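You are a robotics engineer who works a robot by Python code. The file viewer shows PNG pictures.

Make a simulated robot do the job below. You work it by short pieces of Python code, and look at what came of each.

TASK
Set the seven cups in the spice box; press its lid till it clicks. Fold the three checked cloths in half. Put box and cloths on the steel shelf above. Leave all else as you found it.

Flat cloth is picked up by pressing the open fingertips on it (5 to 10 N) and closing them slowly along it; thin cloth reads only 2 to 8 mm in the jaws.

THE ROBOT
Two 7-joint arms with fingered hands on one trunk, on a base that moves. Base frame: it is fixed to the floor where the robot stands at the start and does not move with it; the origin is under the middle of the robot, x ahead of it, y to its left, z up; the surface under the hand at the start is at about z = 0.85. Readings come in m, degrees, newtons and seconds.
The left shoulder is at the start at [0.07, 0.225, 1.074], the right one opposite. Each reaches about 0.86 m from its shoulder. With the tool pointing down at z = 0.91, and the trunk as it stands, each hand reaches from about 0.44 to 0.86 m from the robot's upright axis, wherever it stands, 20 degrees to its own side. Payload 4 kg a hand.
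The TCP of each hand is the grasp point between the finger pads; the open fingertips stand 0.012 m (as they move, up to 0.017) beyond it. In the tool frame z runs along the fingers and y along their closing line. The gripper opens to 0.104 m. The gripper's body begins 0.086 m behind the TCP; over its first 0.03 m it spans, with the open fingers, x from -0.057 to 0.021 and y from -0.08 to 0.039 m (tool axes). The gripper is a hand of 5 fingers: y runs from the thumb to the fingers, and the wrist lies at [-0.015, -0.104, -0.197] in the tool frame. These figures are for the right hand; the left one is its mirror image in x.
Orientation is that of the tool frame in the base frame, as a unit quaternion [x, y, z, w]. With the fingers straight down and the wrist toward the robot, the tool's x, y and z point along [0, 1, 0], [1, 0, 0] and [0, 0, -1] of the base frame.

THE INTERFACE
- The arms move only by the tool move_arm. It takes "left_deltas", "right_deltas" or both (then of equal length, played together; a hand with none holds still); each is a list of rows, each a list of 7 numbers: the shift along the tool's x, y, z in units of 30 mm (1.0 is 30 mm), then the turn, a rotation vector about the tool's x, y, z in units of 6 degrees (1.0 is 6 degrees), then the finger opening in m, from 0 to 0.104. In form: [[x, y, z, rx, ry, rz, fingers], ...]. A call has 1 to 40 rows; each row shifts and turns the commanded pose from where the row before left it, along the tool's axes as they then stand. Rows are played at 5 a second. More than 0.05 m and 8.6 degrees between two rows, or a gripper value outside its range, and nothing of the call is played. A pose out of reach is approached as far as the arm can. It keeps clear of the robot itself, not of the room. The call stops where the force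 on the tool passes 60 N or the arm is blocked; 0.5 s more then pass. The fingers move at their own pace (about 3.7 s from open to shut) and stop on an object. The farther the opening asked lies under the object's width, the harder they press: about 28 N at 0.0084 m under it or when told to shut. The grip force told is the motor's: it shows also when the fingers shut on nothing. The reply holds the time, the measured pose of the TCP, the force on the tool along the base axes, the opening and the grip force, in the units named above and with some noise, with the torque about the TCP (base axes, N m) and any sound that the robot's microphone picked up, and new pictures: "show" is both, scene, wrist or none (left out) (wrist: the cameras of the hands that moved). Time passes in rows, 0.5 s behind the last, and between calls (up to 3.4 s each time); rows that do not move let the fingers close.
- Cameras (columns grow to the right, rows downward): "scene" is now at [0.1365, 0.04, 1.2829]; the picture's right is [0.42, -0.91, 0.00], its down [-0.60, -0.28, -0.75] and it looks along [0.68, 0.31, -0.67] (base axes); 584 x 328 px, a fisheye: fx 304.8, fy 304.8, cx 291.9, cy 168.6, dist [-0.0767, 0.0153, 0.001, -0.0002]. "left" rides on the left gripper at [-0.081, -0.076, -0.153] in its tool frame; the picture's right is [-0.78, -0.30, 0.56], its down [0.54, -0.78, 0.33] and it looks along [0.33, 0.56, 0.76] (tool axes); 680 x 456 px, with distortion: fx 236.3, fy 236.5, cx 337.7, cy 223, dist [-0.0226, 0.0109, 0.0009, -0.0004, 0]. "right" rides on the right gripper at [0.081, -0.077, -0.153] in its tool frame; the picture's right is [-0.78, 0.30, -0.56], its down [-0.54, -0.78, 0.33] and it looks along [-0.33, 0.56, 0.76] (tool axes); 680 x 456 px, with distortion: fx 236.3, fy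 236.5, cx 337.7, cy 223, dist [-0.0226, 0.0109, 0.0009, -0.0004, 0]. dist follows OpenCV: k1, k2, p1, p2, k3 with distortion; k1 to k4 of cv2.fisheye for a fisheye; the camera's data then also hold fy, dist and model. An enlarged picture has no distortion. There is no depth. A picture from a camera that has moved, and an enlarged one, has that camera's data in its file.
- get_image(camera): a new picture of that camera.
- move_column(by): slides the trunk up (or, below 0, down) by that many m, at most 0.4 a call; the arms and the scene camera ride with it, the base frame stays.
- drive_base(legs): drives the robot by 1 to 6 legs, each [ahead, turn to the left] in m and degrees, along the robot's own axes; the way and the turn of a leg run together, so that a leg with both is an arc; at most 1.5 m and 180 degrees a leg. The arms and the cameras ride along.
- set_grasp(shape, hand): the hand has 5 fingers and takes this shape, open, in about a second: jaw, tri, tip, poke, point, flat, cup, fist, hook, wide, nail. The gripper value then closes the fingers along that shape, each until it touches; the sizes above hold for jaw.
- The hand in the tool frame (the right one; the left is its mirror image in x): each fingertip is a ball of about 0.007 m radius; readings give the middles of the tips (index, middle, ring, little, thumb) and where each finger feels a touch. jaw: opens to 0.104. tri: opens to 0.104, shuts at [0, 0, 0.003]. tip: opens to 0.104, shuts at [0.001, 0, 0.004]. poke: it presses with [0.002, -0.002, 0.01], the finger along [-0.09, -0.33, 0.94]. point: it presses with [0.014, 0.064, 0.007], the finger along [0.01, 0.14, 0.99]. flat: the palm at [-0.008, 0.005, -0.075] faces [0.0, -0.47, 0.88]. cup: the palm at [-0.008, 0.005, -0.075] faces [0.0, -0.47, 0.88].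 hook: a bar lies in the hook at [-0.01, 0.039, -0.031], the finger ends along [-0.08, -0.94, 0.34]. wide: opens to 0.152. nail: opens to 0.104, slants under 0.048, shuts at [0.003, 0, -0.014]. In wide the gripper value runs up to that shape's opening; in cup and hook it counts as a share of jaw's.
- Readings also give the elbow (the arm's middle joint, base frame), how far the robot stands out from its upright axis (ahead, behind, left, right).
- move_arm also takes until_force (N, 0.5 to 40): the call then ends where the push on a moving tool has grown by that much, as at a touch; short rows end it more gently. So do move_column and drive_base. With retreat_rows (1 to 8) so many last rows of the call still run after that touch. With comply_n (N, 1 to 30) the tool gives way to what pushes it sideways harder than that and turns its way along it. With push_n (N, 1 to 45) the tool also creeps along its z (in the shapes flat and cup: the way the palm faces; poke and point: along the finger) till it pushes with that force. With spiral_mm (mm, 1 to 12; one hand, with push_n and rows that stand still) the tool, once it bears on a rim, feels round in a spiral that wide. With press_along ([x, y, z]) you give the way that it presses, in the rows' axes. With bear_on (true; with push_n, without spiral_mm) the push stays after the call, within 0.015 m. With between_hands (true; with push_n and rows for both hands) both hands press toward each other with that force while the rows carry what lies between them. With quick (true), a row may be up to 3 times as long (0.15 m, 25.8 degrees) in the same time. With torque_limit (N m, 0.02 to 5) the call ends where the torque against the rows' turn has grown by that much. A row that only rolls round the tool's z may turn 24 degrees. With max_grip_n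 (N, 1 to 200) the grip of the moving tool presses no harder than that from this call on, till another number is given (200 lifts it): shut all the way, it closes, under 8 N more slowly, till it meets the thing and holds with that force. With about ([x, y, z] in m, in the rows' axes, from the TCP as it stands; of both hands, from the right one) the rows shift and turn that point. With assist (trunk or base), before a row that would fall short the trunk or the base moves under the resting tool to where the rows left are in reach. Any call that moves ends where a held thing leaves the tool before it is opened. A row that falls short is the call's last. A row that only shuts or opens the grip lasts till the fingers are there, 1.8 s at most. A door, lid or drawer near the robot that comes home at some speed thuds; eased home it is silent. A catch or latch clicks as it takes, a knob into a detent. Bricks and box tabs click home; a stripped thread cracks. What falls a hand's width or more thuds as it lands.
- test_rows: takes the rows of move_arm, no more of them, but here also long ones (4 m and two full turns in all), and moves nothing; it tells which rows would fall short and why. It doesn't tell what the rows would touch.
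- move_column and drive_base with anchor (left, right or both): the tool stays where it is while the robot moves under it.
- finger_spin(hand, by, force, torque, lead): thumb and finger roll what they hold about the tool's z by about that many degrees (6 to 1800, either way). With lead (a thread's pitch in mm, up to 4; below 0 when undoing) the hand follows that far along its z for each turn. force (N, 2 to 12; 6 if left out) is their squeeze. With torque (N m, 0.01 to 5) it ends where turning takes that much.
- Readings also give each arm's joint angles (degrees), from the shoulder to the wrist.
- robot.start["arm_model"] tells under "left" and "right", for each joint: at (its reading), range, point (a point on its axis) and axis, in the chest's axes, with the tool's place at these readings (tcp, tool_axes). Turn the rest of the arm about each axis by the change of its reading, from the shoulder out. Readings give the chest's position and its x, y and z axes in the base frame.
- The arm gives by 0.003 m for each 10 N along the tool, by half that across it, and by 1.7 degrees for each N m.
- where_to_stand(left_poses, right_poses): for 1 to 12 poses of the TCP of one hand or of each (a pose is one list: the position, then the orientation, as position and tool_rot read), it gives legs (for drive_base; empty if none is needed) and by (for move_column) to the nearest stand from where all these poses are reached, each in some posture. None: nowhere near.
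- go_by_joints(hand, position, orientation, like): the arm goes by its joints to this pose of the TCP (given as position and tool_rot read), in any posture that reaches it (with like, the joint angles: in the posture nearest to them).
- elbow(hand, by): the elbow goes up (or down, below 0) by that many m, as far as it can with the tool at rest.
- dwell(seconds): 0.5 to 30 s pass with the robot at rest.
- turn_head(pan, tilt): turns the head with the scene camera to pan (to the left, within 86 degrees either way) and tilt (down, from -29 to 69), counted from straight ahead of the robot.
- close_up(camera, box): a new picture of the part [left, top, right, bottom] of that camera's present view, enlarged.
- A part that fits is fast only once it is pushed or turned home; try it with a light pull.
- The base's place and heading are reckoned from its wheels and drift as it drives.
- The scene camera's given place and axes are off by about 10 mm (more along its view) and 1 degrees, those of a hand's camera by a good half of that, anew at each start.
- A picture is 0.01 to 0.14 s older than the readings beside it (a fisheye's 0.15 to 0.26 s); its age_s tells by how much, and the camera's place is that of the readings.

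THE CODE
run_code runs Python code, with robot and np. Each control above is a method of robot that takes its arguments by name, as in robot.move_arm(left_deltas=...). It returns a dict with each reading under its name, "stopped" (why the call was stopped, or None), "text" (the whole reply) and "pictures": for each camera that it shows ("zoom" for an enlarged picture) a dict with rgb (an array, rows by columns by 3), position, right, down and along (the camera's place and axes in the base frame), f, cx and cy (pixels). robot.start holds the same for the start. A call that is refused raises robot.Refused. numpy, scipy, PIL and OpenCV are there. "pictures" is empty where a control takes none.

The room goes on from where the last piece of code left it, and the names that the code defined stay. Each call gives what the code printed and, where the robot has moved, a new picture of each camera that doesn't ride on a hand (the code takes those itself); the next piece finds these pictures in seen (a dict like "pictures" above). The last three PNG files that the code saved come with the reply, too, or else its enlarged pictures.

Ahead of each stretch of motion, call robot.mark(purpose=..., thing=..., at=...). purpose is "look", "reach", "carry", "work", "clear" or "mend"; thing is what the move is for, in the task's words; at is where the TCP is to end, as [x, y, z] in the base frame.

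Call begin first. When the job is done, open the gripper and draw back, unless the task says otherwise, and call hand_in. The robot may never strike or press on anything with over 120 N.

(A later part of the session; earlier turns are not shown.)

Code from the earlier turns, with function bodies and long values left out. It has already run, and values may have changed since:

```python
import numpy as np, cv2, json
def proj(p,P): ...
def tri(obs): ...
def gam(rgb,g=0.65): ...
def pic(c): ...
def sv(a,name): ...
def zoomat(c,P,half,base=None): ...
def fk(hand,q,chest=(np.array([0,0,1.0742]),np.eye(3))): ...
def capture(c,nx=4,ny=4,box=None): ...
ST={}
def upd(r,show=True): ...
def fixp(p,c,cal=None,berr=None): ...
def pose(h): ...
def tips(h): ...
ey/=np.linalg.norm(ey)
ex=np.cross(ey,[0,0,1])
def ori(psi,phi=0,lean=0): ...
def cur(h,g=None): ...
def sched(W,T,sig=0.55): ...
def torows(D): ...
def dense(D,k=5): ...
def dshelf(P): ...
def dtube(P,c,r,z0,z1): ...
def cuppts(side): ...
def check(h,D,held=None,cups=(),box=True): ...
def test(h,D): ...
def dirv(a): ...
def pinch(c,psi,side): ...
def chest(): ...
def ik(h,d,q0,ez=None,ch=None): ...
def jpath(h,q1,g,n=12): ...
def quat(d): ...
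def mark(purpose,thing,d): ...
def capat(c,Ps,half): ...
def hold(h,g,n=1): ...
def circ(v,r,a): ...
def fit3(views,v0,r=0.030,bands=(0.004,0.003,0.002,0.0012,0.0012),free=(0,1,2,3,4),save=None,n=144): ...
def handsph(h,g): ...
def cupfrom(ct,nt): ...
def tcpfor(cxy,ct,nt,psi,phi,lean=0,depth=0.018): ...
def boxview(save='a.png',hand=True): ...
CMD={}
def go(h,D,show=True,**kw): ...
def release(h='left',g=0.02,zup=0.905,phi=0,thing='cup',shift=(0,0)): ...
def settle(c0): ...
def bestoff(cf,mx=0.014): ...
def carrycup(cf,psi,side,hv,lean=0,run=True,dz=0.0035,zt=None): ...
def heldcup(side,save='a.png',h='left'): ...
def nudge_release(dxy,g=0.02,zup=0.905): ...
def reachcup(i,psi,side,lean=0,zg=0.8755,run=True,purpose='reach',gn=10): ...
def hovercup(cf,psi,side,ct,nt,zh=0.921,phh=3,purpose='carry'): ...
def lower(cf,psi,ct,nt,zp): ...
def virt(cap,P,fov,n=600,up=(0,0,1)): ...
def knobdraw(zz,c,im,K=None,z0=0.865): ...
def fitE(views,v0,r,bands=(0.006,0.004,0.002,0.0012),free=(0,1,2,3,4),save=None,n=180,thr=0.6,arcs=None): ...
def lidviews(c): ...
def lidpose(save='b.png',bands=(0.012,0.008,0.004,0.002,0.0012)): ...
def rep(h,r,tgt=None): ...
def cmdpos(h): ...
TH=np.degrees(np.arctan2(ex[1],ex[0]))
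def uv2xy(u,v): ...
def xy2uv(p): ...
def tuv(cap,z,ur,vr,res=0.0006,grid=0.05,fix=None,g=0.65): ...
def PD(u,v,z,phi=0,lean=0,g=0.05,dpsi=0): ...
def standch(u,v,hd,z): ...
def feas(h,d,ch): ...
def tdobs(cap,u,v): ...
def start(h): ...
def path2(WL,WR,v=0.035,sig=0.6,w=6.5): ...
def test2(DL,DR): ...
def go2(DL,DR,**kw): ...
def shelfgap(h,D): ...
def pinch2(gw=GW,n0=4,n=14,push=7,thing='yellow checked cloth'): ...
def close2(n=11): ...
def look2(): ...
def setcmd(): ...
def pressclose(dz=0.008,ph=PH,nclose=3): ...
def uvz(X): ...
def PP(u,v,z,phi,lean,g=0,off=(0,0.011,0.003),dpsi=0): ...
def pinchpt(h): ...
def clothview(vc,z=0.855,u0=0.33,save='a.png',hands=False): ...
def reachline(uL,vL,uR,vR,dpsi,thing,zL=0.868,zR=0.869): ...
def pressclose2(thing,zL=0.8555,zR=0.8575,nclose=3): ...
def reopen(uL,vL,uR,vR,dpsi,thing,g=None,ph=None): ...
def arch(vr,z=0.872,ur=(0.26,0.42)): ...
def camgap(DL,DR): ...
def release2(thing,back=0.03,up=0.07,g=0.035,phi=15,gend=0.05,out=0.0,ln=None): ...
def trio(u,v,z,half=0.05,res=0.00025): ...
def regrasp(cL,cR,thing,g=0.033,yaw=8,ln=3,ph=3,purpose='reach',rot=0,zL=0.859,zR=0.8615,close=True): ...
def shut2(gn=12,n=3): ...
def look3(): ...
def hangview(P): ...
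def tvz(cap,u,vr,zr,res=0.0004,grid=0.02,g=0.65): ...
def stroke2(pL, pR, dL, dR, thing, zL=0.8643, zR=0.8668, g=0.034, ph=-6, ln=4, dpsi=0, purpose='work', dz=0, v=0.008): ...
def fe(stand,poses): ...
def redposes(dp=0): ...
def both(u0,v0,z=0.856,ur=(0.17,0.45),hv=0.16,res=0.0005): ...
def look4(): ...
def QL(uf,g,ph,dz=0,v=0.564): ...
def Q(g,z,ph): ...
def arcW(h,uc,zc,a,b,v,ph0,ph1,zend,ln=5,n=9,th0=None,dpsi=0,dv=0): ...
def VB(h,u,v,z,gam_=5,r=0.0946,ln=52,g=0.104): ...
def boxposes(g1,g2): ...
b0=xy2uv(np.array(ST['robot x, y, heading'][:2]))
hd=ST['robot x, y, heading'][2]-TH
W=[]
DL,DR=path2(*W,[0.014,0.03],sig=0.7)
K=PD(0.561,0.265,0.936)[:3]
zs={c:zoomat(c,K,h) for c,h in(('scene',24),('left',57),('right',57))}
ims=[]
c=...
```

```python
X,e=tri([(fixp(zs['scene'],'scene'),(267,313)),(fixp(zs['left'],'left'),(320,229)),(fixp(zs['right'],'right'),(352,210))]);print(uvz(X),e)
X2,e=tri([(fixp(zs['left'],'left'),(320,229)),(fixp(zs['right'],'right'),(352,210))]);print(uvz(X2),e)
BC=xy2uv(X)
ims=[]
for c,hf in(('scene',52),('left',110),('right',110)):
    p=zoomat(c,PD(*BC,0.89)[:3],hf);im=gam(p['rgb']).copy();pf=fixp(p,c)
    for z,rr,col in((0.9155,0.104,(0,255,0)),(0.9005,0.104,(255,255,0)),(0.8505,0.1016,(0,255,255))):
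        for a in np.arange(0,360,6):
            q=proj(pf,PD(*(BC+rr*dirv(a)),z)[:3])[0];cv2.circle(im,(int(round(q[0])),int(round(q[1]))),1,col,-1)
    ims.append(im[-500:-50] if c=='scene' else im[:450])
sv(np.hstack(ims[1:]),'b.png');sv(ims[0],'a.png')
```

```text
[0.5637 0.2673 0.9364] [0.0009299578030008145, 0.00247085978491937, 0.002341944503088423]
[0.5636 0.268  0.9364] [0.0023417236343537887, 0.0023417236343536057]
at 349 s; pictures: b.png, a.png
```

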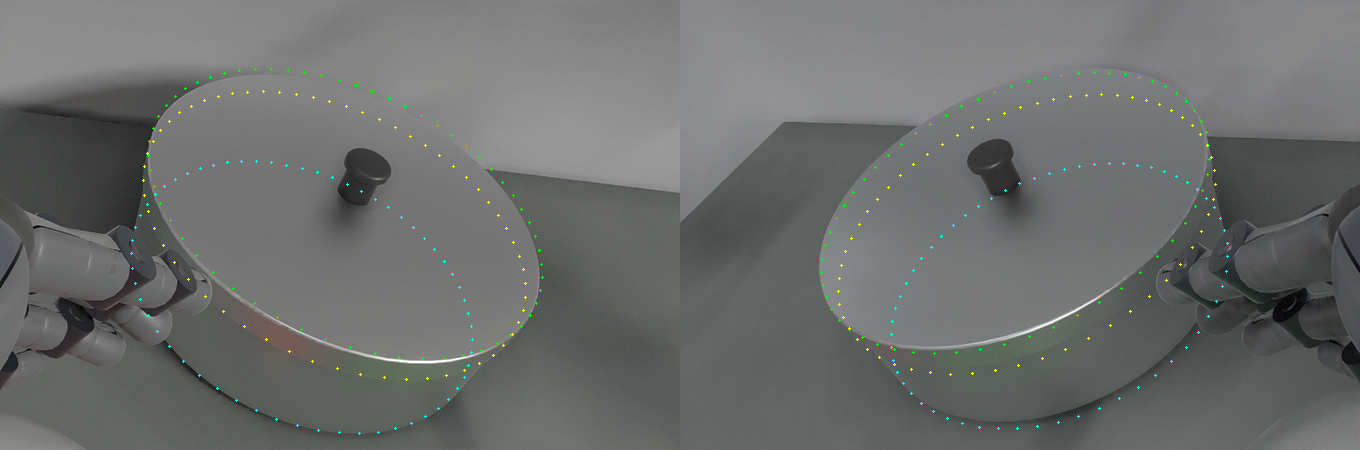

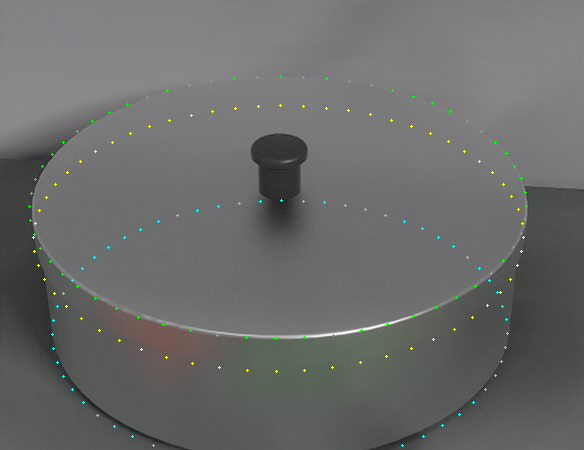

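```python
GB=6.3;W=[]
for h,z in(('left',0.8865),('right',0.888)):
    W.append([start(h),VB(h,BC[0]-0.035,BC[1]-0.004,z+0.035,GB,0.132),VB(h,BC[0],BC[1],z+0.002,GB,0.118),VB(h,BC[0],BC[1],z,GB,0.099)])
DL,DR=path2(*W,[0.03,0.02,0.008],sig=0.6)
BOX=uv2xy(*BC)
print(len(DL),shelfgap('left',DL),shelfgap('right',DR),check('right',DR[:-3]),check('left',DL[:-3]))
if test2(DL,DR):
    mark('reach','spice box',DR[-1]);r=go2(DL,DR,max_grip_n=200)
    for h in('left','right'): print(h,[ (round(float(np.linalg.norm(xy2uv(t)-BC)),4),round(float(t[2]),4)) for t in tips(h)],r[h+'_ft_torque'])
    sv(gam(zoomat('scene',PD(*BC,0.89)[:3],80)['rgb']),'a.png')
    sv(np.hstack([gam(pic('left')['rgb']),gam(pic('right')['rgb'])]),'b.png')
```

```text
13 0.0488 0.035 {'shelf': 0.035, 'wall': 0.0458, 'hand-box': 0.0156, 'low': 0.8719} {'shelf': 0.0488, 'wall': 0.07, 'hand-box': 0.0156, 'low': 0.8704}
test: every row is in reach
left uvz [0.5553 0.3661 0.8878] [  3.3  -0.1 -52. ] err [-0.5  0.   1.3] w 0.102 g 0.1 F [-1.9, 2.9, -2.1] el [0.13 0.58 0.98] q [ 69.  28. -59.  56.  96. -42.  27.]
right uvz [0.5761 0.1699 0.889 ] [ 3.2  0.  51.9] err [-1.4  0.7  1. ] w 0.1039 g 0.1 F [-0.7, -1.9, -0.4] el [ 0.2  -0.11  0.94] q [ 60.  21. -36.  57.  75. -53.  27.]
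t 351.3 stop: None ['stops so far: 1, the hardest at 78 N']
left [(0.1119, 0.8896), (0.1193, 0.8769), (0.1309, 0.8664), (0.152, 0.8656), (0.1128, 0.8863)] [-0.4, -0.39, 0.07]
right [(0.1104, 0.8913), (0.118, 0.8778), (0.1313, 0.8675), (0.15, 0.8668), (0.1122, 0.8874)] [0.36, -0.43, -0.02]
at 351 s; pictures: scene, a.png, b.png
```

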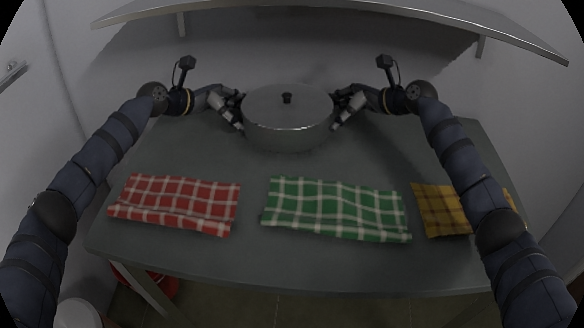

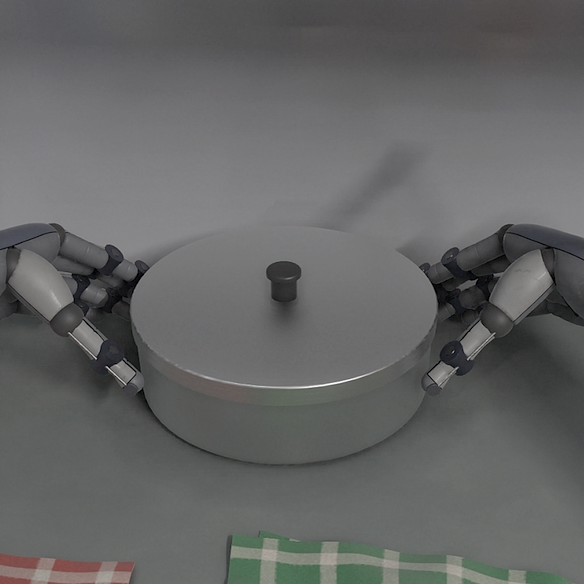

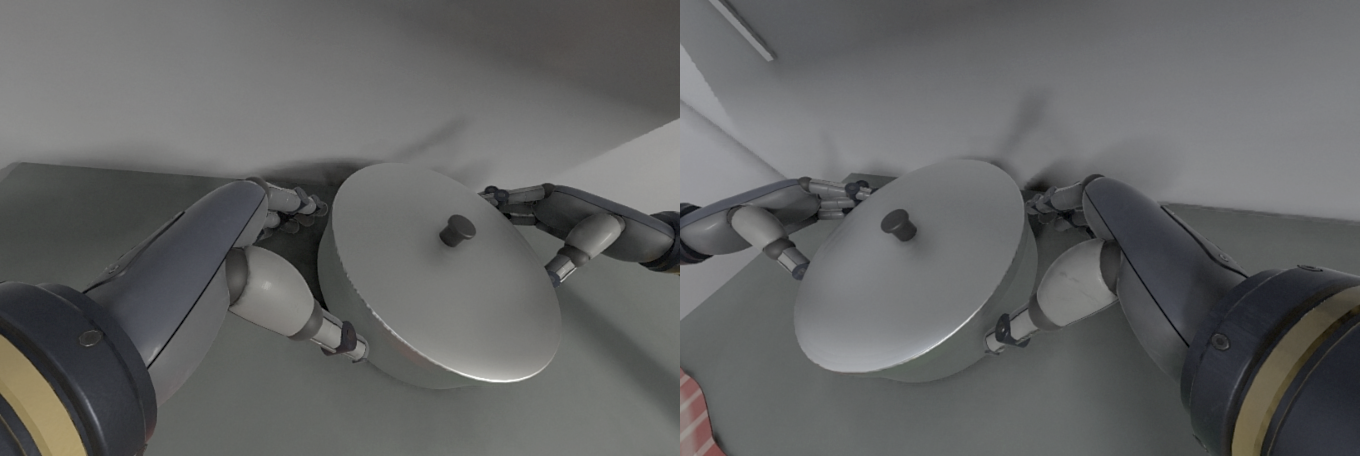

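```python
def carry(disp,pn=15,ref=None,**kw):
    # disp: list of cumulative (du,dv,dz); translation only, both hands
    disp=np.array(disp,float);P=disp[:,:1]*ex+disp[:,1:2]*ey+disp[:,2:3]*np.array([0,0,1.])
    dP=np.diff(P,axis=0);rows={}
    for h in('left','right'):
        R=ORI[h];rows[h]=[[float(x) for x in np.r_[R.T@d/0.03,0,0,0,0.104]] for d in dP]
    pl,pr=pose('left')[0],pose('right')[0];ab=[float(x) for x in ORI['right'].T@((pl-pr)/2)]
    t=robot.test_rows(left_deltas=rows['left'],right_deltas=rows['right'])['text'];print('test:',t[:300])
    if 'short' in t: return None
    r=upd(robot.move_arm(left_deltas=rows['left'],right_deltas=rows['right'],between_hands=True,push_n=pn,about=ab,**kw),False);CMD.clear();boxrep(r);return r
def boxrep(r):
    for h in('left','right'):
        c=cur(h);print(h,uvz(c),c[3:6].round(1),'w',r[h+'_grip_width'],'g',r[h+'_gripper_force'],'F',r[h+'_ft_force'],'T',r[h+'_ft_torque'],'el',uvz(np.array(r[h+'_elbow'])).round(2),np.round(r[h+'_joint angles']));print('   ',r[h+'_fingertips'])
    pl,pr=pose('left')[0],pose('right')[0];print('mid',uvz((pl+pr)/2),'sep',np.linalg.norm(pl-pr).round(4),'t',r['clock'],'stop:',r['stopped'],[l for l in r['text'].split('\n') if '_touch' in l or not l.startswith(('left_','right_','clock','trunk travel','robot x','stands out','chest','head pan','left joints','right joints'))])
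ORI={h:ori(*CMD[h][3:6]) for h in('left','right')}
mark('reach','spice box',VB('right',*BC,0.888,GB))
r=carry([(0,0,0)]*8)
sv(gam(zoomat('scene',PD(*BC,0.89)[:3],70)['rgb']),'a.png')
sv(np.hstack([gam(zoomat('left',pose('left')[0],130)['rgb'])[:450],gam(zoomat('right',pose('right')[0],130)['rgb'])[:450]]),'b.png')
```

```text
test: every row is in reach
left fingertips at the last pose, as now bent (base frame): [[0.632, 0.335, 0.89], [0.632, 0.344, 0.876], [0.632, 0.357, 0.866], [0.627, 0.382, 0.865], [0.514, 0.332, 0.886]]
right fingertips at the last pose, as now bent (base frame): [[0.643, 0.149, 0.892], [0.644, 0.14, 0.87
left [0.5574 0.354  0.8874] [  3.6  -0.2 -51.7] w 0.1015 g 0.2 F [-3.7, 11.7, -0.9] T [-0.07, -0.29, 0.27] el [0.13 0.58 0.98] [ 69.  27. -60.  56.  94. -42.  29.]
    [[-0.005, 0.0609, 0.0015], [0.0107, 0.0585, 0.0038], [0.0267, 0.0598, 0.0003], [0.0426, 0.0569, -0.0187], [0.0027, -0.0615, 0.0007]]
right [0.5767 0.1794 0.8893] [ 2.9 -0.1 51.8] w 0.1039 g 0.1 F [0.5, -14.7, -0.3] T [0.22, -0.31, 0.06] el [ 0.21 -0.1   0.94] [ 61.  20. -36.  57.  74. -52.  29.]
    [[0.0046, 0.0596, 0.0028], [-0.0109, 0.0581, 0.0043], [-0.0277, 0.0601, -0.0005], [-0.0421, 0.0567, -0.0177], [-0.0032, -0.0619, -0.0002]]
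mid [0.5671 0.2667 0.8884] sep 0.1756 t 353.2 stop: None ['left_touch: [[-0.0069, 0.057, 0.0036], -, -, -, [-0.001, -0.0592, 0.004]]', 'right_touch: [[0.007, 0.0583, 0.0051], -, -, -, [0.0004, -0.06, 0.0037]]', 'stops so far: 1, the hardest at 78 N']
at 353 s; pictures: scene, a.png, b.png
```

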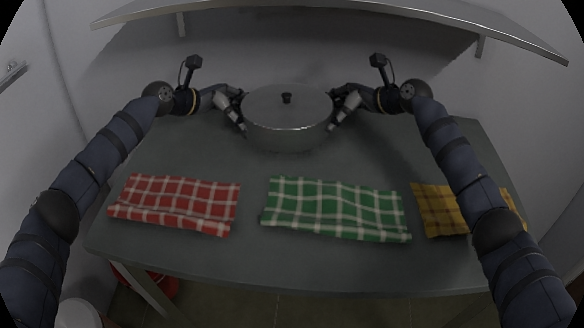

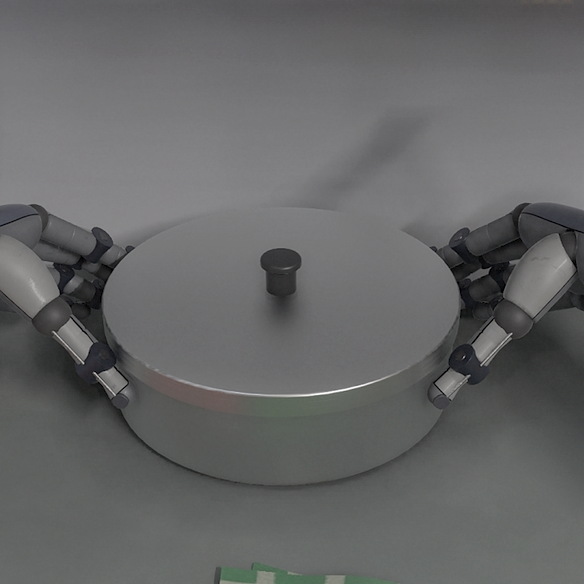

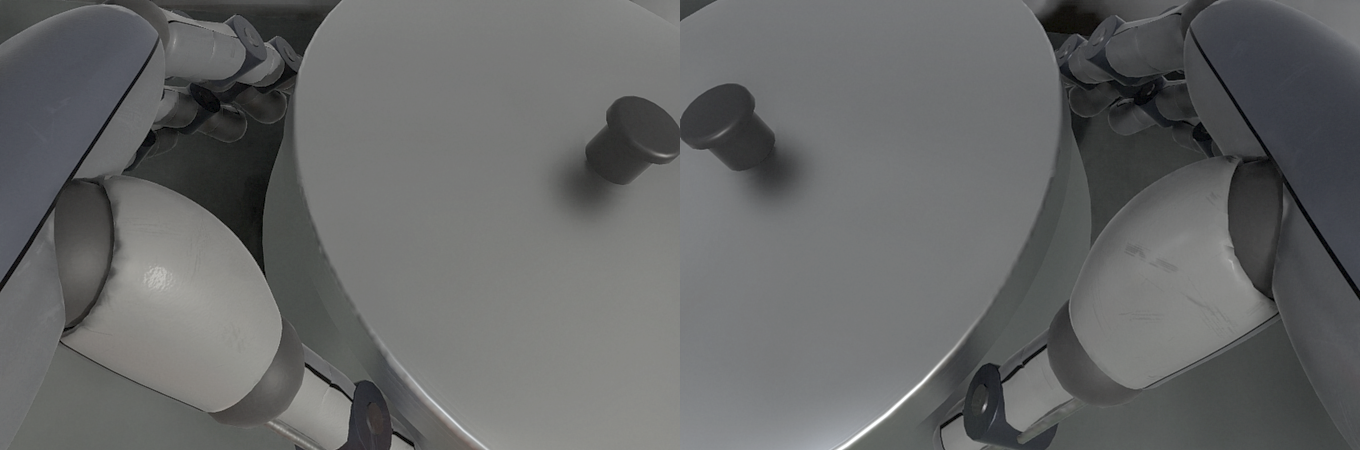

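```python
def sm(W,T,sig=0.8): return sched(np.array(W,float),T,sig)
robot.mark(purpose='carry',thing='spice box',at=[float(x) for x in VB('right',0.57,0.215,1.228,GB)[:3]])
d=sm([(0,0,0),(-0.004,0,0.026)],[4],0.7);d=np.vstack([d,d[-1],d[-1]])
r=carry(d,pn=17)
def knob():
    pl,pr=pose('left')[0],pose('right')[0];K=(pl+pr)/2+[0,0,0.048];obs=[]
    for c,hf in(('left',57),('right',57)):
        p=zoomat(c,K,hf);g=cv2.cvtColor(p['rgb'],cv2.COLOR_RGB2GRAY).astype(float);g=cv2.GaussianBlur(g,(0,0),2)
        q=proj(fixp(p,c),K)[0];x0,y0=max(0,int(q[0])-110),max(0,int(q[1])-110);sub=g[y0:y0+220,x0:x0+220]
        m=sub<(sub.min()+np.median(sub))/2;ys,xs=np.nonzero(m);obs.append((fixp(p,c),(xs.mean()+x0,ys.mean()+y0)))
    X,e=tri(obs);print('knob blob',uvz(X),'rel mid',(uvz(X)-uvz((pl+pr)/2)).round(4),np.round(e,4))
knob()
sv(gam(zoomat('scene',PD(*BC,0.91)[:3],70)['rgb']),'a.png')
sv(np.hstack([gam(pic('left')['rgb']),gam(pic('right')['rgb'])]),'b.png')
```

```text
test: every row is in reach
left fingertips at the last pose, as now bent (base frame): [[0.631, 0.318, 0.917], [0.629, 0.326, 0.903], [0.629, 0.339, 0.893], [0.625, 0.363, 0.892], [0.508, 0.316, 0.912]]
right fingertips at the last pose, as now bent (base frame): [[0.639, 0.167, 0.918], [0.638, 0.159, 0.
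left [0.5536 0.3573 0.9106] [  3.5   0.  -51.6] w 0.1037 g 0.0 F [-2.1, 18.8, -5.2] T [-0.35, -0.4, -0.17] el [0.13 0.59 0.99] [ 71.  28. -60.  59.  93. -43.  32.]
    [[-0.0058, 0.0595, 0.0031], [0.0107, 0.0585, 0.0038], [0.0267, 0.0598, 0.0003], [0.0426, 0.0569, -0.0187], [-0.0001, -0.0616, 0.0012]]
right [0.5735 0.1794 0.9121] [ 3.2 -0.1 51.5] w 0.1013 g 0.1 F [1.8, -17.0, -5.4] T [0.4, -0.43, 0.26] el [ 0.21 -0.11  0.94] [ 62.  20. -36.  59.  73. -55.  31.]
    [[0.0059, 0.0584, 0.0034], [-0.0109, 0.0581, 0.0043], [-0.0277, 0.0601, -0.0005], [-0.0421, 0.0567, -0.0177], [-0.0001, -0.0628, 0.001]]
mid [0.5636 0.2683 0.9114] sep 0.179 t 355.5 stop: None ['left_touch: [[-0.0084, 0.0557, 0.0052], -, -, -, [-0.0036, -0.0604, 0.0039]]', 'right_touch: [[0.0082, 0.0566, 0.0053], -, -, -, [0.0026, -0.06, 0.0039]]', 'stops so far: 1, the hardest at 78 N']
knob blob [0.562  0.2644 0.9505] rel mid [-0.0016 -0.0039  0.0391] [0.0003 0.0003]
at 356 s; pictures: scene, a.png, b.png
```

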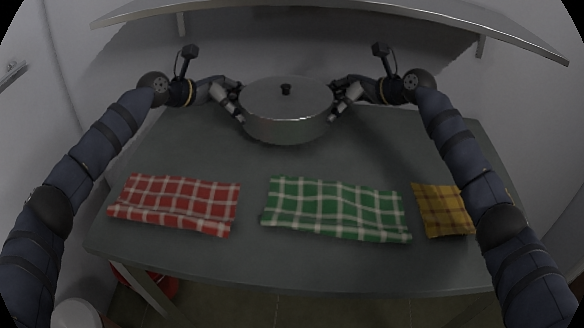

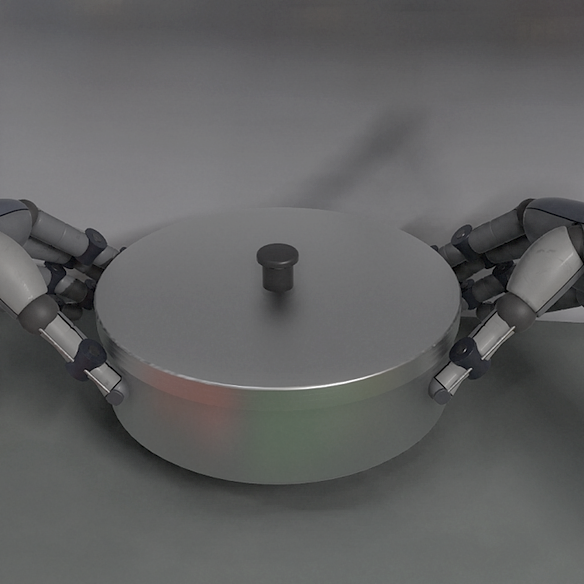

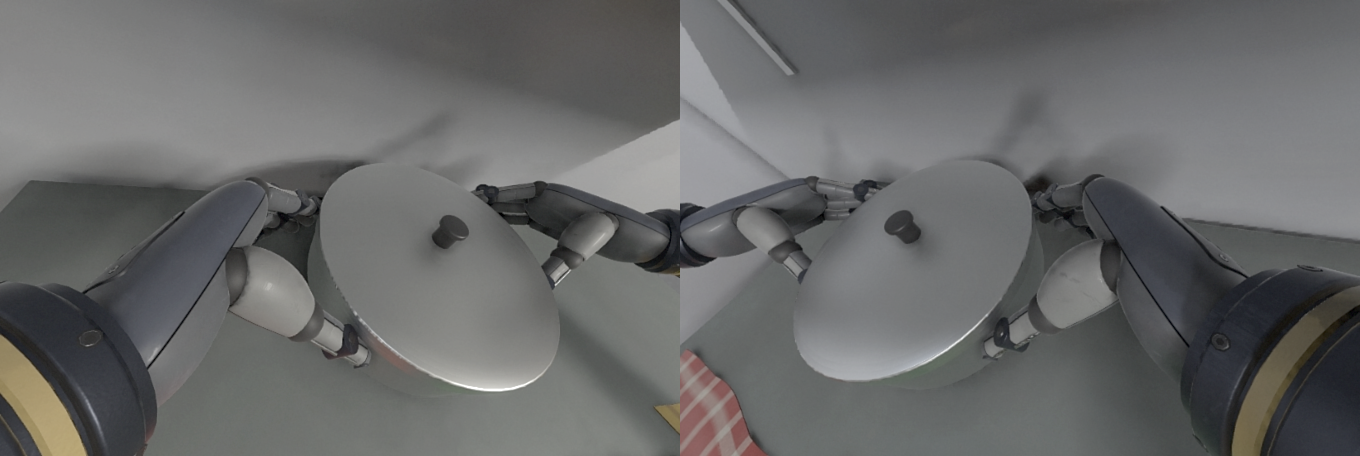

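```python
d=sm([(0,0,0),(-0.05,-0.008,0.022),(-0.29,-0.045,0.035)],[3,11],1.1)
r=carry(d,pn=17)
if r:
    knob()
    sv(np.hstack([gam(pic('left')['rgb']),gam(pic('right')['rgb'])]),'b.png')
    for h in('left','right'):
        a=cur(h);b=a.copy();b[2]+=0.33;print(h,shelfgap(h,np.array([a,b])))
```

```text
test: every row is in reach
left fingertips at the last pose, as now bent (base frame): [[0.337, 0.285, 0.952], [0.336, 0.295, 0.938], [0.337, 0.308, 0.928], [0.332, 0.333, 0.927], [0.216, 0.284, 0.948]]
right fingertips at the last pose, as now bent (base frame): [[0.345, 0.139, 0.952], [0.346, 0.129, 0.
left [0.4372 0.354  0.9354] [  4.4   0.  -51.7] w 0.0982 g 0.0 F [-2.9, 11.4, -5.0] T [-0.1, -0.32, 0.49] el [0.06 0.66 0.99] [ 66.  47. -62.  95.  77. -42.  62.]
    [[-0.0062, 0.0561, 0.0034], [0.0107, 0.0585, 0.0038], [0.0267, 0.0598, 0.0003], [0.0426, 0.0569, -0.0187], [-0.0036, -0.0566, 0.0029]]
right [0.4579 0.1659 0.9446] [ 3.4  0.5 50.8] w 0.0967 g 0.1 F [0.1, -12.7, -3.7] T [0.2, -0.3, 0.12] el [ 0.16 -0.19  0.91] [ 50.  34. -34.  95.  67. -60.  53.]
    [[0.0057, 0.0568, 0.0033], [-0.0109, 0.0581, 0.0043], [-0.0277, 0.0601, -0.0005], [-0.0421, 0.0567, -0.0177], [0.0041, -0.0576, 0.0032]]
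mid [0.4475 0.2599 0.94  ] sep 0.1894 t 358.0 stop: stopped in row 10 (right hand): the arm was blocked (hand on something outside); the commanded pose is now the measured one ['left_touch: [[-0.0086, 0.0528, 0.0045], -, -, -, [-0.0061, -0.0539, 0.0061]]', 'right_touch: [[0.0087, 0.0551, 0.0067], -, -, -, [0.0073, -0.054, 0.0063]]', 'the right forearm leant on something, up to 43 N', 'hardest press of base, trunk or arm so far: 40 N', 'stops so far: 2, the hardest at 78 N', 'stopped in row 10 (right hand): the arm was blocked (hand on something outside); the commanded pose is now the measured one']
knob blob [0.448  0.257  0.9786] rel mid [ 0.0005 -0.0029  0.0386] [0.0012 0.0012]
left -0.03
right -0.03
at 359 s; hardest press of base, trunk or arm so far: 40 N; pictures: scene, b.png
```

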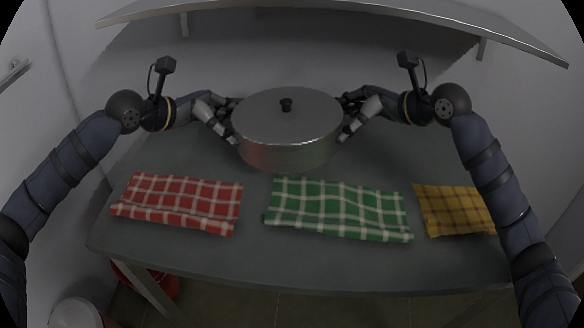

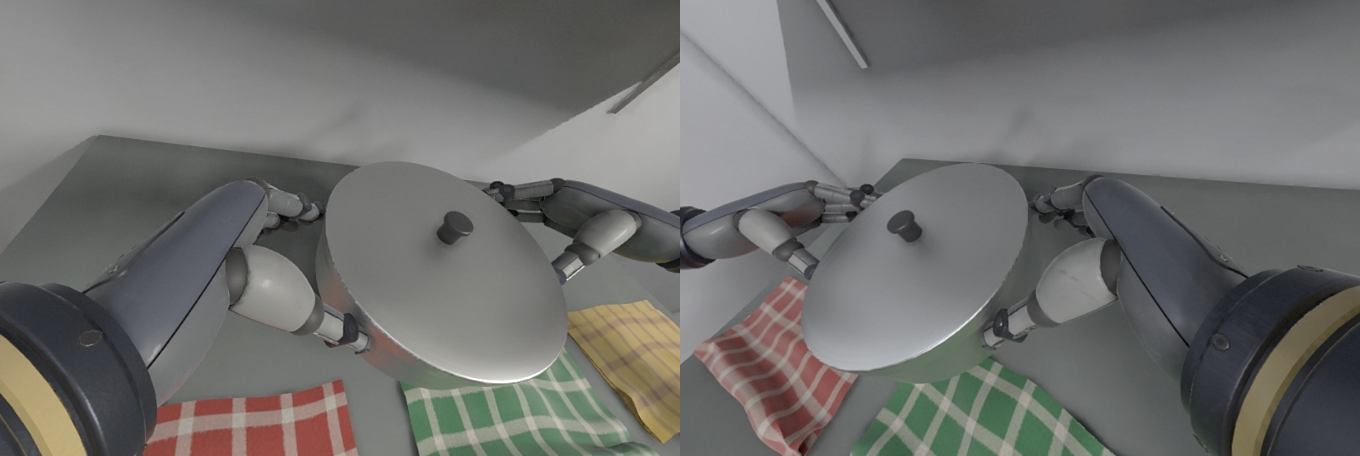

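```python
robot.mark(purpose='carry',thing='spice box',at=[float(x) for x in VB('right',0.28,0.24,0.945,GB)[:3]])
r=upd(robot.drive_base(legs=[[-0.17,0]]),False);CMD.clear();boxrep(r)
print(xy2uv(np.array(r['robot x, y, heading'][:2])),r['robot x, y, heading'][2]-TH)
knob()
for h in('left','right'):
    a=cur(h);b=a.copy();b[2]+=0.33;print(h,shelfgap(h,np.linspace(a,b,12)))
sv(np.hstack([gam(pic('left')['rgb']),gam(pic('right')['rgb'])]),'b.png')
```

```text
left [0.4321 0.3485 0.9363] [  4.1   0.3 -51.6] w 0.1039 g 0.0 F [-4.0, 10.1, -5.2] T [-0.32, -0.47, 0.04] el [0.06 0.66 0.99] [ 66.  46. -62.  96.  77. -42.  62.]
    [[-0.007, 0.059, 0.0025], [0.0107, 0.0585, 0.0038], [0.0267, 0.0598, 0.0003], [0.0426, 0.0569, -0.0187], [-0.0002, -0.0613, 0.0006]]
right [0.4541 0.1631 0.9468] [ 3.1  0.7 51. ] w 0.1018 g 0.0 F [3.3, -8.4, -4.0] T [0.29, -0.15, 0.05] el [ 0.15 -0.19  0.91] [ 51.  35. -34.  96.  66. -60.  54.]
    [[0.0062, 0.0522, 0.0049], [-0.0109, 0.0581, 0.0043], [-0.0277, 0.0601, -0.0005], [-0.0421, 0.0567, -0.0177], [0.0006, -0.0587, 0.0014]]
mid [0.4431 0.2558 0.9416] sep 0.187 t 360.8 stop: stopped in leg 1: the robot was blocked (left hand on something outside, ahead, 0.95 m up); the commanded pose is now the measured one ['left_touch: [[-0.0107, 0.0544, -0.0009], -, -, -, [-0.0039, -0.0573, 0.0016]]', 'right_touch: [[0.0085, 0.0496, 0.0091], -, -, -, [0.0042, -0.0558, 0.0057]]', 'the right forearm leant on something, up to 42 N', 'hardest press of base, trunk or arm so far: 40 N', 'stops so far: 3, the hardest at 78 N', 'stopped in leg 1: the robot was blocked (left hand on something outside, ahead, 0.95 m up); the commanded pose is now the measured one']
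[-0.18552781  0.18419371] 6.450747262783944
knob blob [0.4383 0.2594 0.9822] rel mid [-0.0048  0.0036  0.0406] [0.0001 0.0001]
left -0.03
right -0.04
at 361 s; hardest press of base, trunk or arm so far: 40 N; pictures: scene, b.png
```

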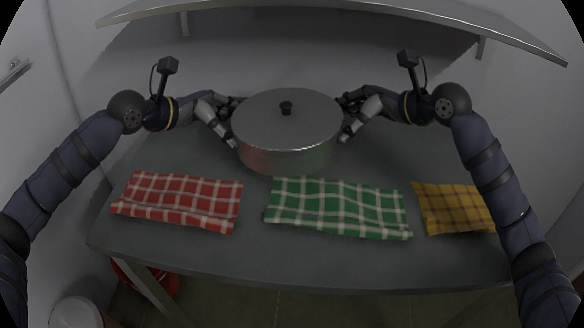

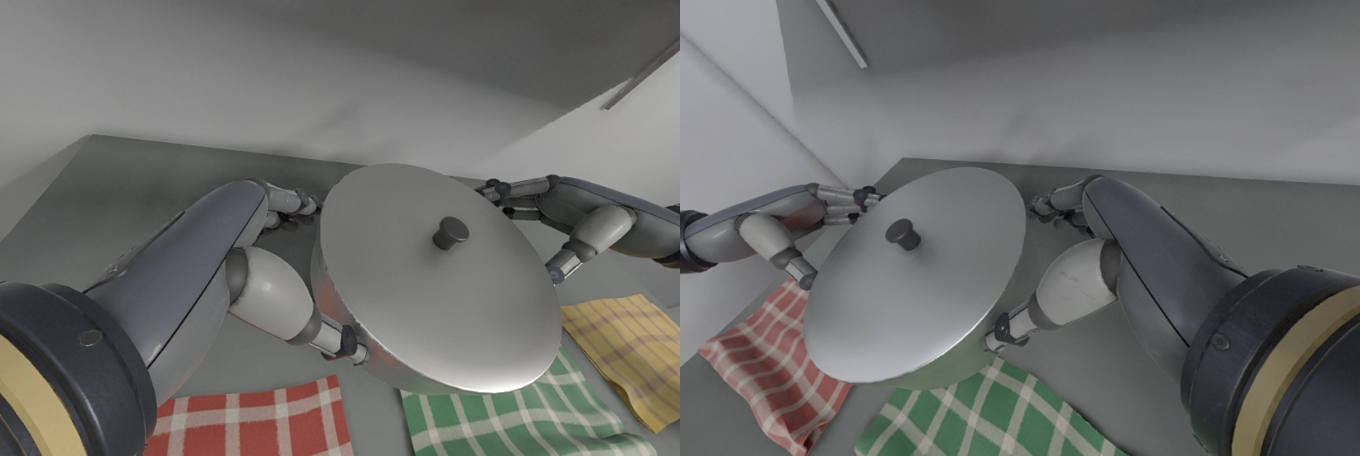

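```python
r=upd(robot.dwell(seconds=0.5),False);boxrep(r)
q=np.array(r['right_joint angles']);pts,t,T=fk('right',q,chest());print([uvz(p) for p in pts])
```

```text
left [0.4317 0.3481 0.9362] [  4.    0.4 -51.7] w 0.1039 g 0.0 F [-4.2, 9.3, -5.3] T [-0.31, -0.47, -0.01] el [0.06 0.66 0.99] [ 66.  46. -62.  96.  77. -42.  61.]
    [[-0.0061, 0.0589, 0.0028], [0.0107, 0.0585, 0.0038], [0.0267, 0.0598, 0.0003], [0.0426, 0.0569, -0.0187], [-0.0002, -0.0613, 0.0006]]
right [0.454  0.1631 0.9468] [ 3.2  0.5 51. ] w 0.0996 g 0.1 F [3.5, -7.6, -3.7] T [0.28, -0.14, 0.06] el [ 0.15 -0.19  0.91] [ 51.  35. -34.  96.  66. -60.  54.]
    [[0.0064, 0.0529, 0.0039], [-0.0109, 0.0581, 0.0043], [-0.0277, 0.0601, -0.0005], [-0.0421, 0.0567, -0.0177], [0.0006, -0.0587, 0.0014]]
mid [0.4428 0.2556 0.9415] sep 0.1866 t 361.6 stop: None ['left_touch: [[-0.0099, 0.0542, 0.0001], -, -, -, [-0.0041, -0.0574, 0.004]]', 'right_touch: [[0.0103, 0.0495, 0.0076], -, -, -, [0.0036, -0.0558, 0.0061]]', 'the right forearm leant on something, up to 29 N', 'hardest press of base, trunk or arm so far: 40 N', 'stops so far: 3, the hardest at 78 N']
[array([-0.1013,  0.0386,  1.0767]), array([-0.0933, -0.031 ,  1.0769]), array([-0.024 , -0.0798,  1.0258]), array([ 0.1518, -0.1829,  0.9152]), array([ 0.2307, -0.1335,  0.9548]), array([ 0.3661, -0.0099,  1.0589]), array([0.3957, 0.0276, 1.0316])]
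at 362 s; hardest press of base, trunk or arm so far: 40 N; pictures: scene
```

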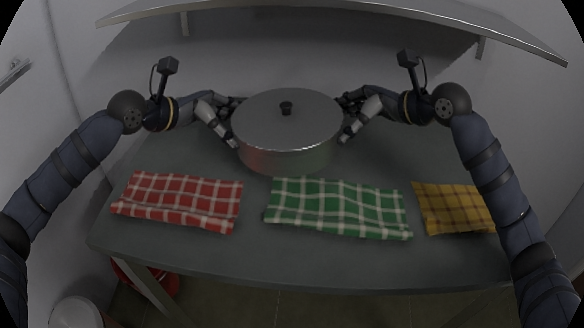

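```python
robot.mark(purpose='mend',thing='spice box',at=[float(x) for x in pose('right')[0]+[0,0,0.025]])
r=upd(robot.move_column(by=0.025),False);CMD.clear();boxrep(r)
if r['stopped'] is None:
    ORI={h:pose(h)[1] for h in('left','right')}
    pl,pr=pose('left')[0],pose('right')[0];dz=pr[2]-pl[2]-0.0015;print('dz',dz)
    rowsL=[[float(x) for x in np.r_[ORI['left'].T@[0,0,dz/3]/0.03,0,0,0,0.104]]]*3+[[0,0,0,0,0,0,0.104]]*3
    rowsR=[[0,0,0,0,0,0,0.104]]*6
    r=upd(robot.move_arm(left_deltas=rowsL,right_deltas=rowsR,between_hands=True,push_n=17,about=[float(x) for x in ORI['right'].T@((pl-pr)/2)]),False);boxrep(r)
knob()
sv(np.hstack([gam(pic('left')['rgb']),gam(pic('right')['rgb'])]),'b.png')
```

```text
left [0.4359 0.3454 0.9585] [  4.1  -0.  -51.3] w 0.096 g 0.2 F [-4.4, 8.3, -5.1] T [-0.21, -0.48, 0.13] el [0.06 0.66 1.01] [ 66.  46. -62.  96.  77. -42.  62.]
    [[-0.0063, 0.0595, 0.0019], [0.0107, 0.0585, 0.0038], [0.0267, 0.0598, 0.0003], [0.0426, 0.0569, -0.0187], [0.0007, -0.06, 0.0003]]
right [0.4588 0.1608 0.9674] [ 3.1  0.2 51.3] w 0.1015 g 0.1 F [2.5, -7.6, -3.7] T [0.26, -0.17, 0.01] el [ 0.15 -0.19  0.94] [ 51.  35. -34.  95.  66. -60.  54.]
    [[0.0064, 0.0529, 0.0039], [-0.0109, 0.0581, 0.0043], [-0.0277, 0.0601, -0.0005], [-0.0421, 0.0567, -0.0177], [0.0006, -0.0587, 0.0014]]
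mid [0.4474 0.2531 0.963 ] sep 0.1862 t 362.6 stop: None ['left_touch: [[-0.0094, 0.0548, 0.001], -, -, -, [-0.0036, -0.0565, 0.0053]]', 'right_touch: [[0.0083, 0.0505, 0.0061], -, -, -, [0.004, -0.0558, 0.0064]]', 'the right forearm leant on something, up to 29 N', 'hardest press of base, trunk or arm so far: 40 N', 'stops so far: 3, the hardest at 78 N']
dz 0.007400000000000019
left [0.4366 0.3438 0.9676] [  4.3   0.2 -51.2] w 0.0967 g 0.1 F [-6.4, 17.8, -5.5] T [-0.31, -0.5, 0.01] el [0.06 0.66 1.02] [ 67.  46. -62.  96.  76. -43.  63.]
    [[-0.0043, 0.0596, 0.0033], [0.0107, 0.0585, 0.0038], [0.0267, 0.0598, 0.0003], [0.0426, 0.0569, -0.0187], [0.0008, -0.0608, 0.0001]]
right [0.4584 0.1628 0.9677] [ 2.7  0.3 51. ] w 0.0958 g 0.1 F [4.3, -17.3, -3.8] T [0.24, -0.21, 0.05] el [ 0.16 -0.18  0.94] [ 51.  34. -34.  96.  66. -60.  55.]
    [[0.0048, 0.0532, 0.0046], [-0.0109, 0.0581, 0.0043], [-0.0277, 0.0601, -0.0005], [-0.0421, 0.0567, -0.0177], [-0.0008, -0.0607, 0.0006]]
mid [0.4475 0.2533 0.9676] sep 0.1823 t 364.6 stop: None ['left_touch: [[-0.0097, 0.0548, 0.0013], -, -, -, [-0.0011, -0.0577, 0.0035]]', 'right_touch: [[0.0072, 0.0512, 0.0054], -, -, -, [0.0035, -0.0565, 0.0051]]', 'hardest press of base, trunk or arm so far: 40 N', 'stops so far: 3, the hardest at 78 N']
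knob blob [0.4436 0.2555 1.0078] rel mid [-0.0039  0.0022  0.0402] [0.0004 0.0004]
at 368 s; hardest press of base, trunk or arm so far: 40 N; pictures: scene, b.png
```

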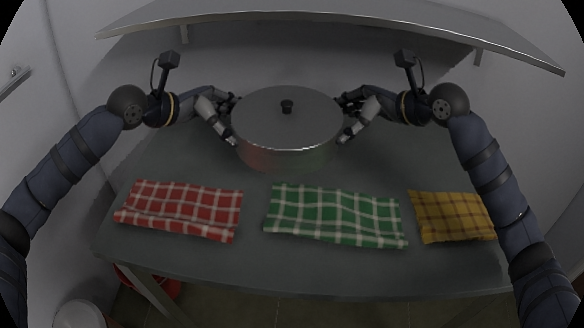

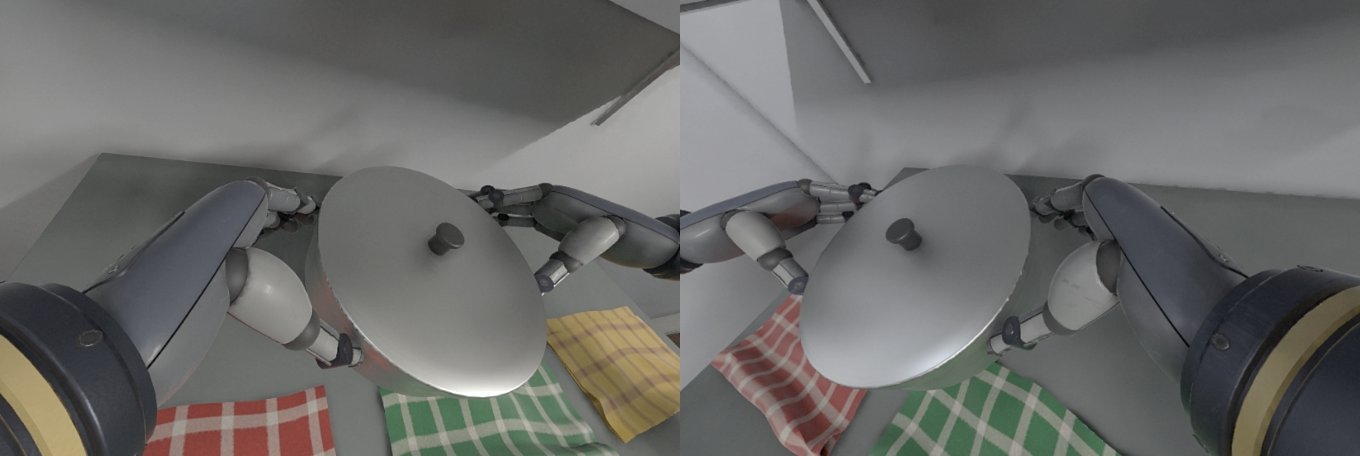

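```python
robot.mark(purpose='carry',thing='spice box',at=[float(x) for x in VB('right',0.28,0.235,0.968,GB)[:3]])
r=upd(robot.drive_base(legs=[[-0.165,0]]),False);CMD.clear();boxrep(r)
print(xy2uv(np.array(r['robot x, y, heading'][:2])),r['robot x, y, heading'][2]-TH)
knob()
for h in('left','right'):
    a=cur(h);b=a.copy();b[2]+=0.31;print(h,shelfgap(h,np.linspace(a,b,12)))
sv(np.hstack([gam(pic('left')['rgb']),gam(pic('right')['rgb'])]),'b.png')
sv(gam(zoomat('scene',(pose('left')[0]+pose('right')[0])/2,80)['rgb']),'a.png')
```

```text
left [0.2749 0.3283 0.9666] [  5.    0.1 -51.1] w 0.0941 g 0.0 F [-4.9, 15.2, -5.4] T [-0.23, -0.49, 0.39] el [-0.11  0.65  1.01] [ 67.  46. -62.  96.  76. -43.  64.]
    [[-0.0057, 0.0567, 0.0035], [0.0107, 0.0585, 0.0038], [0.0267, 0.0598, 0.0003], [0.0426, 0.0569, -0.0187], [0.0042, -0.0616, -0.0002]]
right [0.2965 0.1481 0.9673] [ 2.5  0.3 51.1] w 0.096 g 0.1 F [3.1, -14.5, -3.9] T [0.25, -0.23, -0.23] el [-0.01 -0.2   0.94] [ 51.  34. -34.  96.  65. -60.  56.]
    [[0.0063, 0.0537, 0.0037], [-0.0109, 0.0581, 0.0043], [-0.0277, 0.0601, -0.0005], [-0.0421, 0.0567, -0.0177], [-0.0021, -0.0605, -0.0001]]
mid [0.2857 0.2382 0.967 ] sep 0.1815 t 370.5 stop: None ['left_touch: [[-0.0089, 0.0545, 0.0038], -, -, -, [-0.0005, -0.0591, 0.0026]]', 'right_touch: [[0.0087, 0.052, 0.006], -, -, -, [0.0021, -0.0572, 0.0031]]', 'hardest press of base, trunk or arm so far: 40 N', 'stops so far: 3, the hardest at 78 N']
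[-0.34669632  0.16777539] 6.650747262783943
knob blob [0.28   0.2402 1.0067] rel mid [-0.0057  0.002   0.0397] [0.0006 0.0006]
left 0.0636
right 0.037
at 376 s; hardest press of base, trunk or arm so far: 40 N; pictures: scene, b.png, a.png
```

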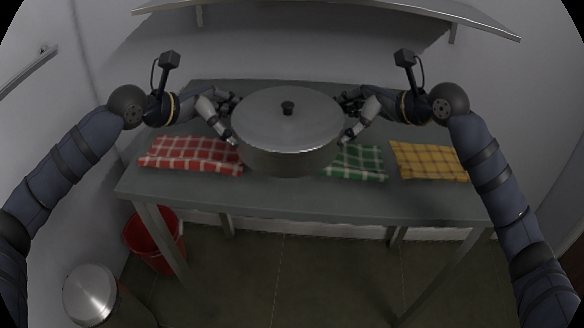

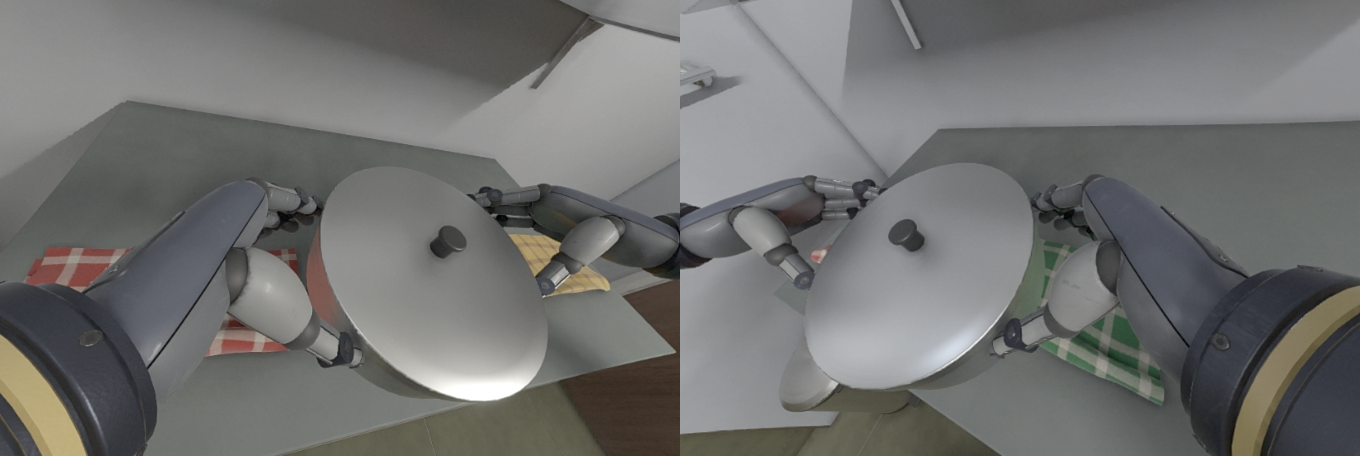

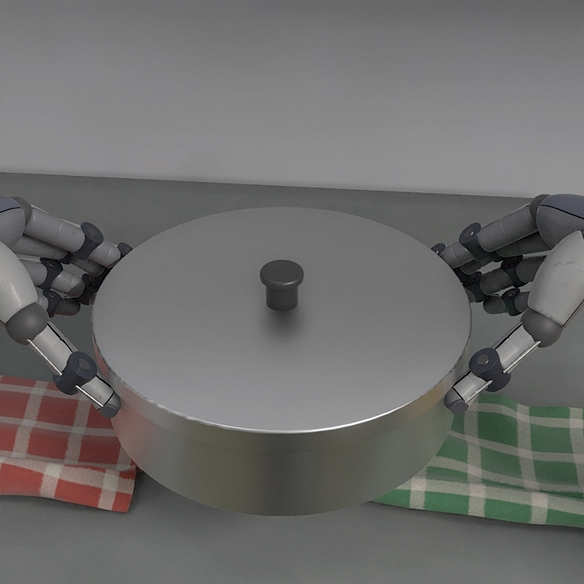

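```python
robot.mark(purpose='carry',thing='spice box',at=[float(x) for x in pose('right')[0]+[0,0,0.305]])
r=upd(robot.move_column(by=0.305),False);CMD.clear();boxrep(r)
knob()
sv(np.hstack([gam(pic('left')['rgb']),gam(pic('right')['rgb'])]),'b.png')
cs=capture('scene',4,3)
sv(tuv(cs,1.19,(0.33,0.75),(-0.36,0.68),0.0008),'a.png')
```

```text
left [0.274  0.3269 1.2712] [  4.4   0.2 -51.2] w 0.0943 g 0.1 F [-4.8, 14.1, -5.0] T [-0.2, -0.51, 0.12] el [-0.1   0.64  1.32] [ 67.  46. -62.  96.  76. -43.  63.]
    [[-0.0054, 0.0554, 0.0032], [0.0107, 0.0585, 0.0038], [0.0267, 0.0598, 0.0003], [0.0426, 0.0569, -0.0187], [0.0036, -0.0626, 0.0002]]
right [0.2958 0.1488 1.2719] [ 3.   0.3 51.2] w 0.096 g 0.0 F [2.7, -13.5, -4.5] T [0.48, -0.34, -0.18] el [-0.01 -0.2   1.24] [ 51.  34. -34.  96.  66. -60.  55.]
    [[0.0069, 0.0547, 0.0045], [-0.0109, 0.0581, 0.0043], [-0.0277, 0.0601, -0.0005], [-0.0421, 0.0567, -0.0177], [-0.0042, -0.0637, -0.0015]]
mid [0.2849 0.2379 1.2716] sep 0.1794 t 380.5 stop: None ['left_touch: [[-0.0083, 0.0518, 0.0043], -, -, -, [-0.0002, -0.0596, 0.0026]]', 'right_touch: [[0.0089, 0.0518, 0.0044], -, -, -, [0.0006, -0.0589, -0.0001]]', 'hardest press of base, trunk or arm so far: 40 N', 'stops so far: 3, the hardest at 78 N']
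knob blob [0.2779 0.2396 1.3122] rel mid [-0.007   0.0017  0.0406] [0.0004 0.0004]
at 391 s; hardest press of base, trunk or arm so far: 40 N; pictures: scene, b.png, a.png
```

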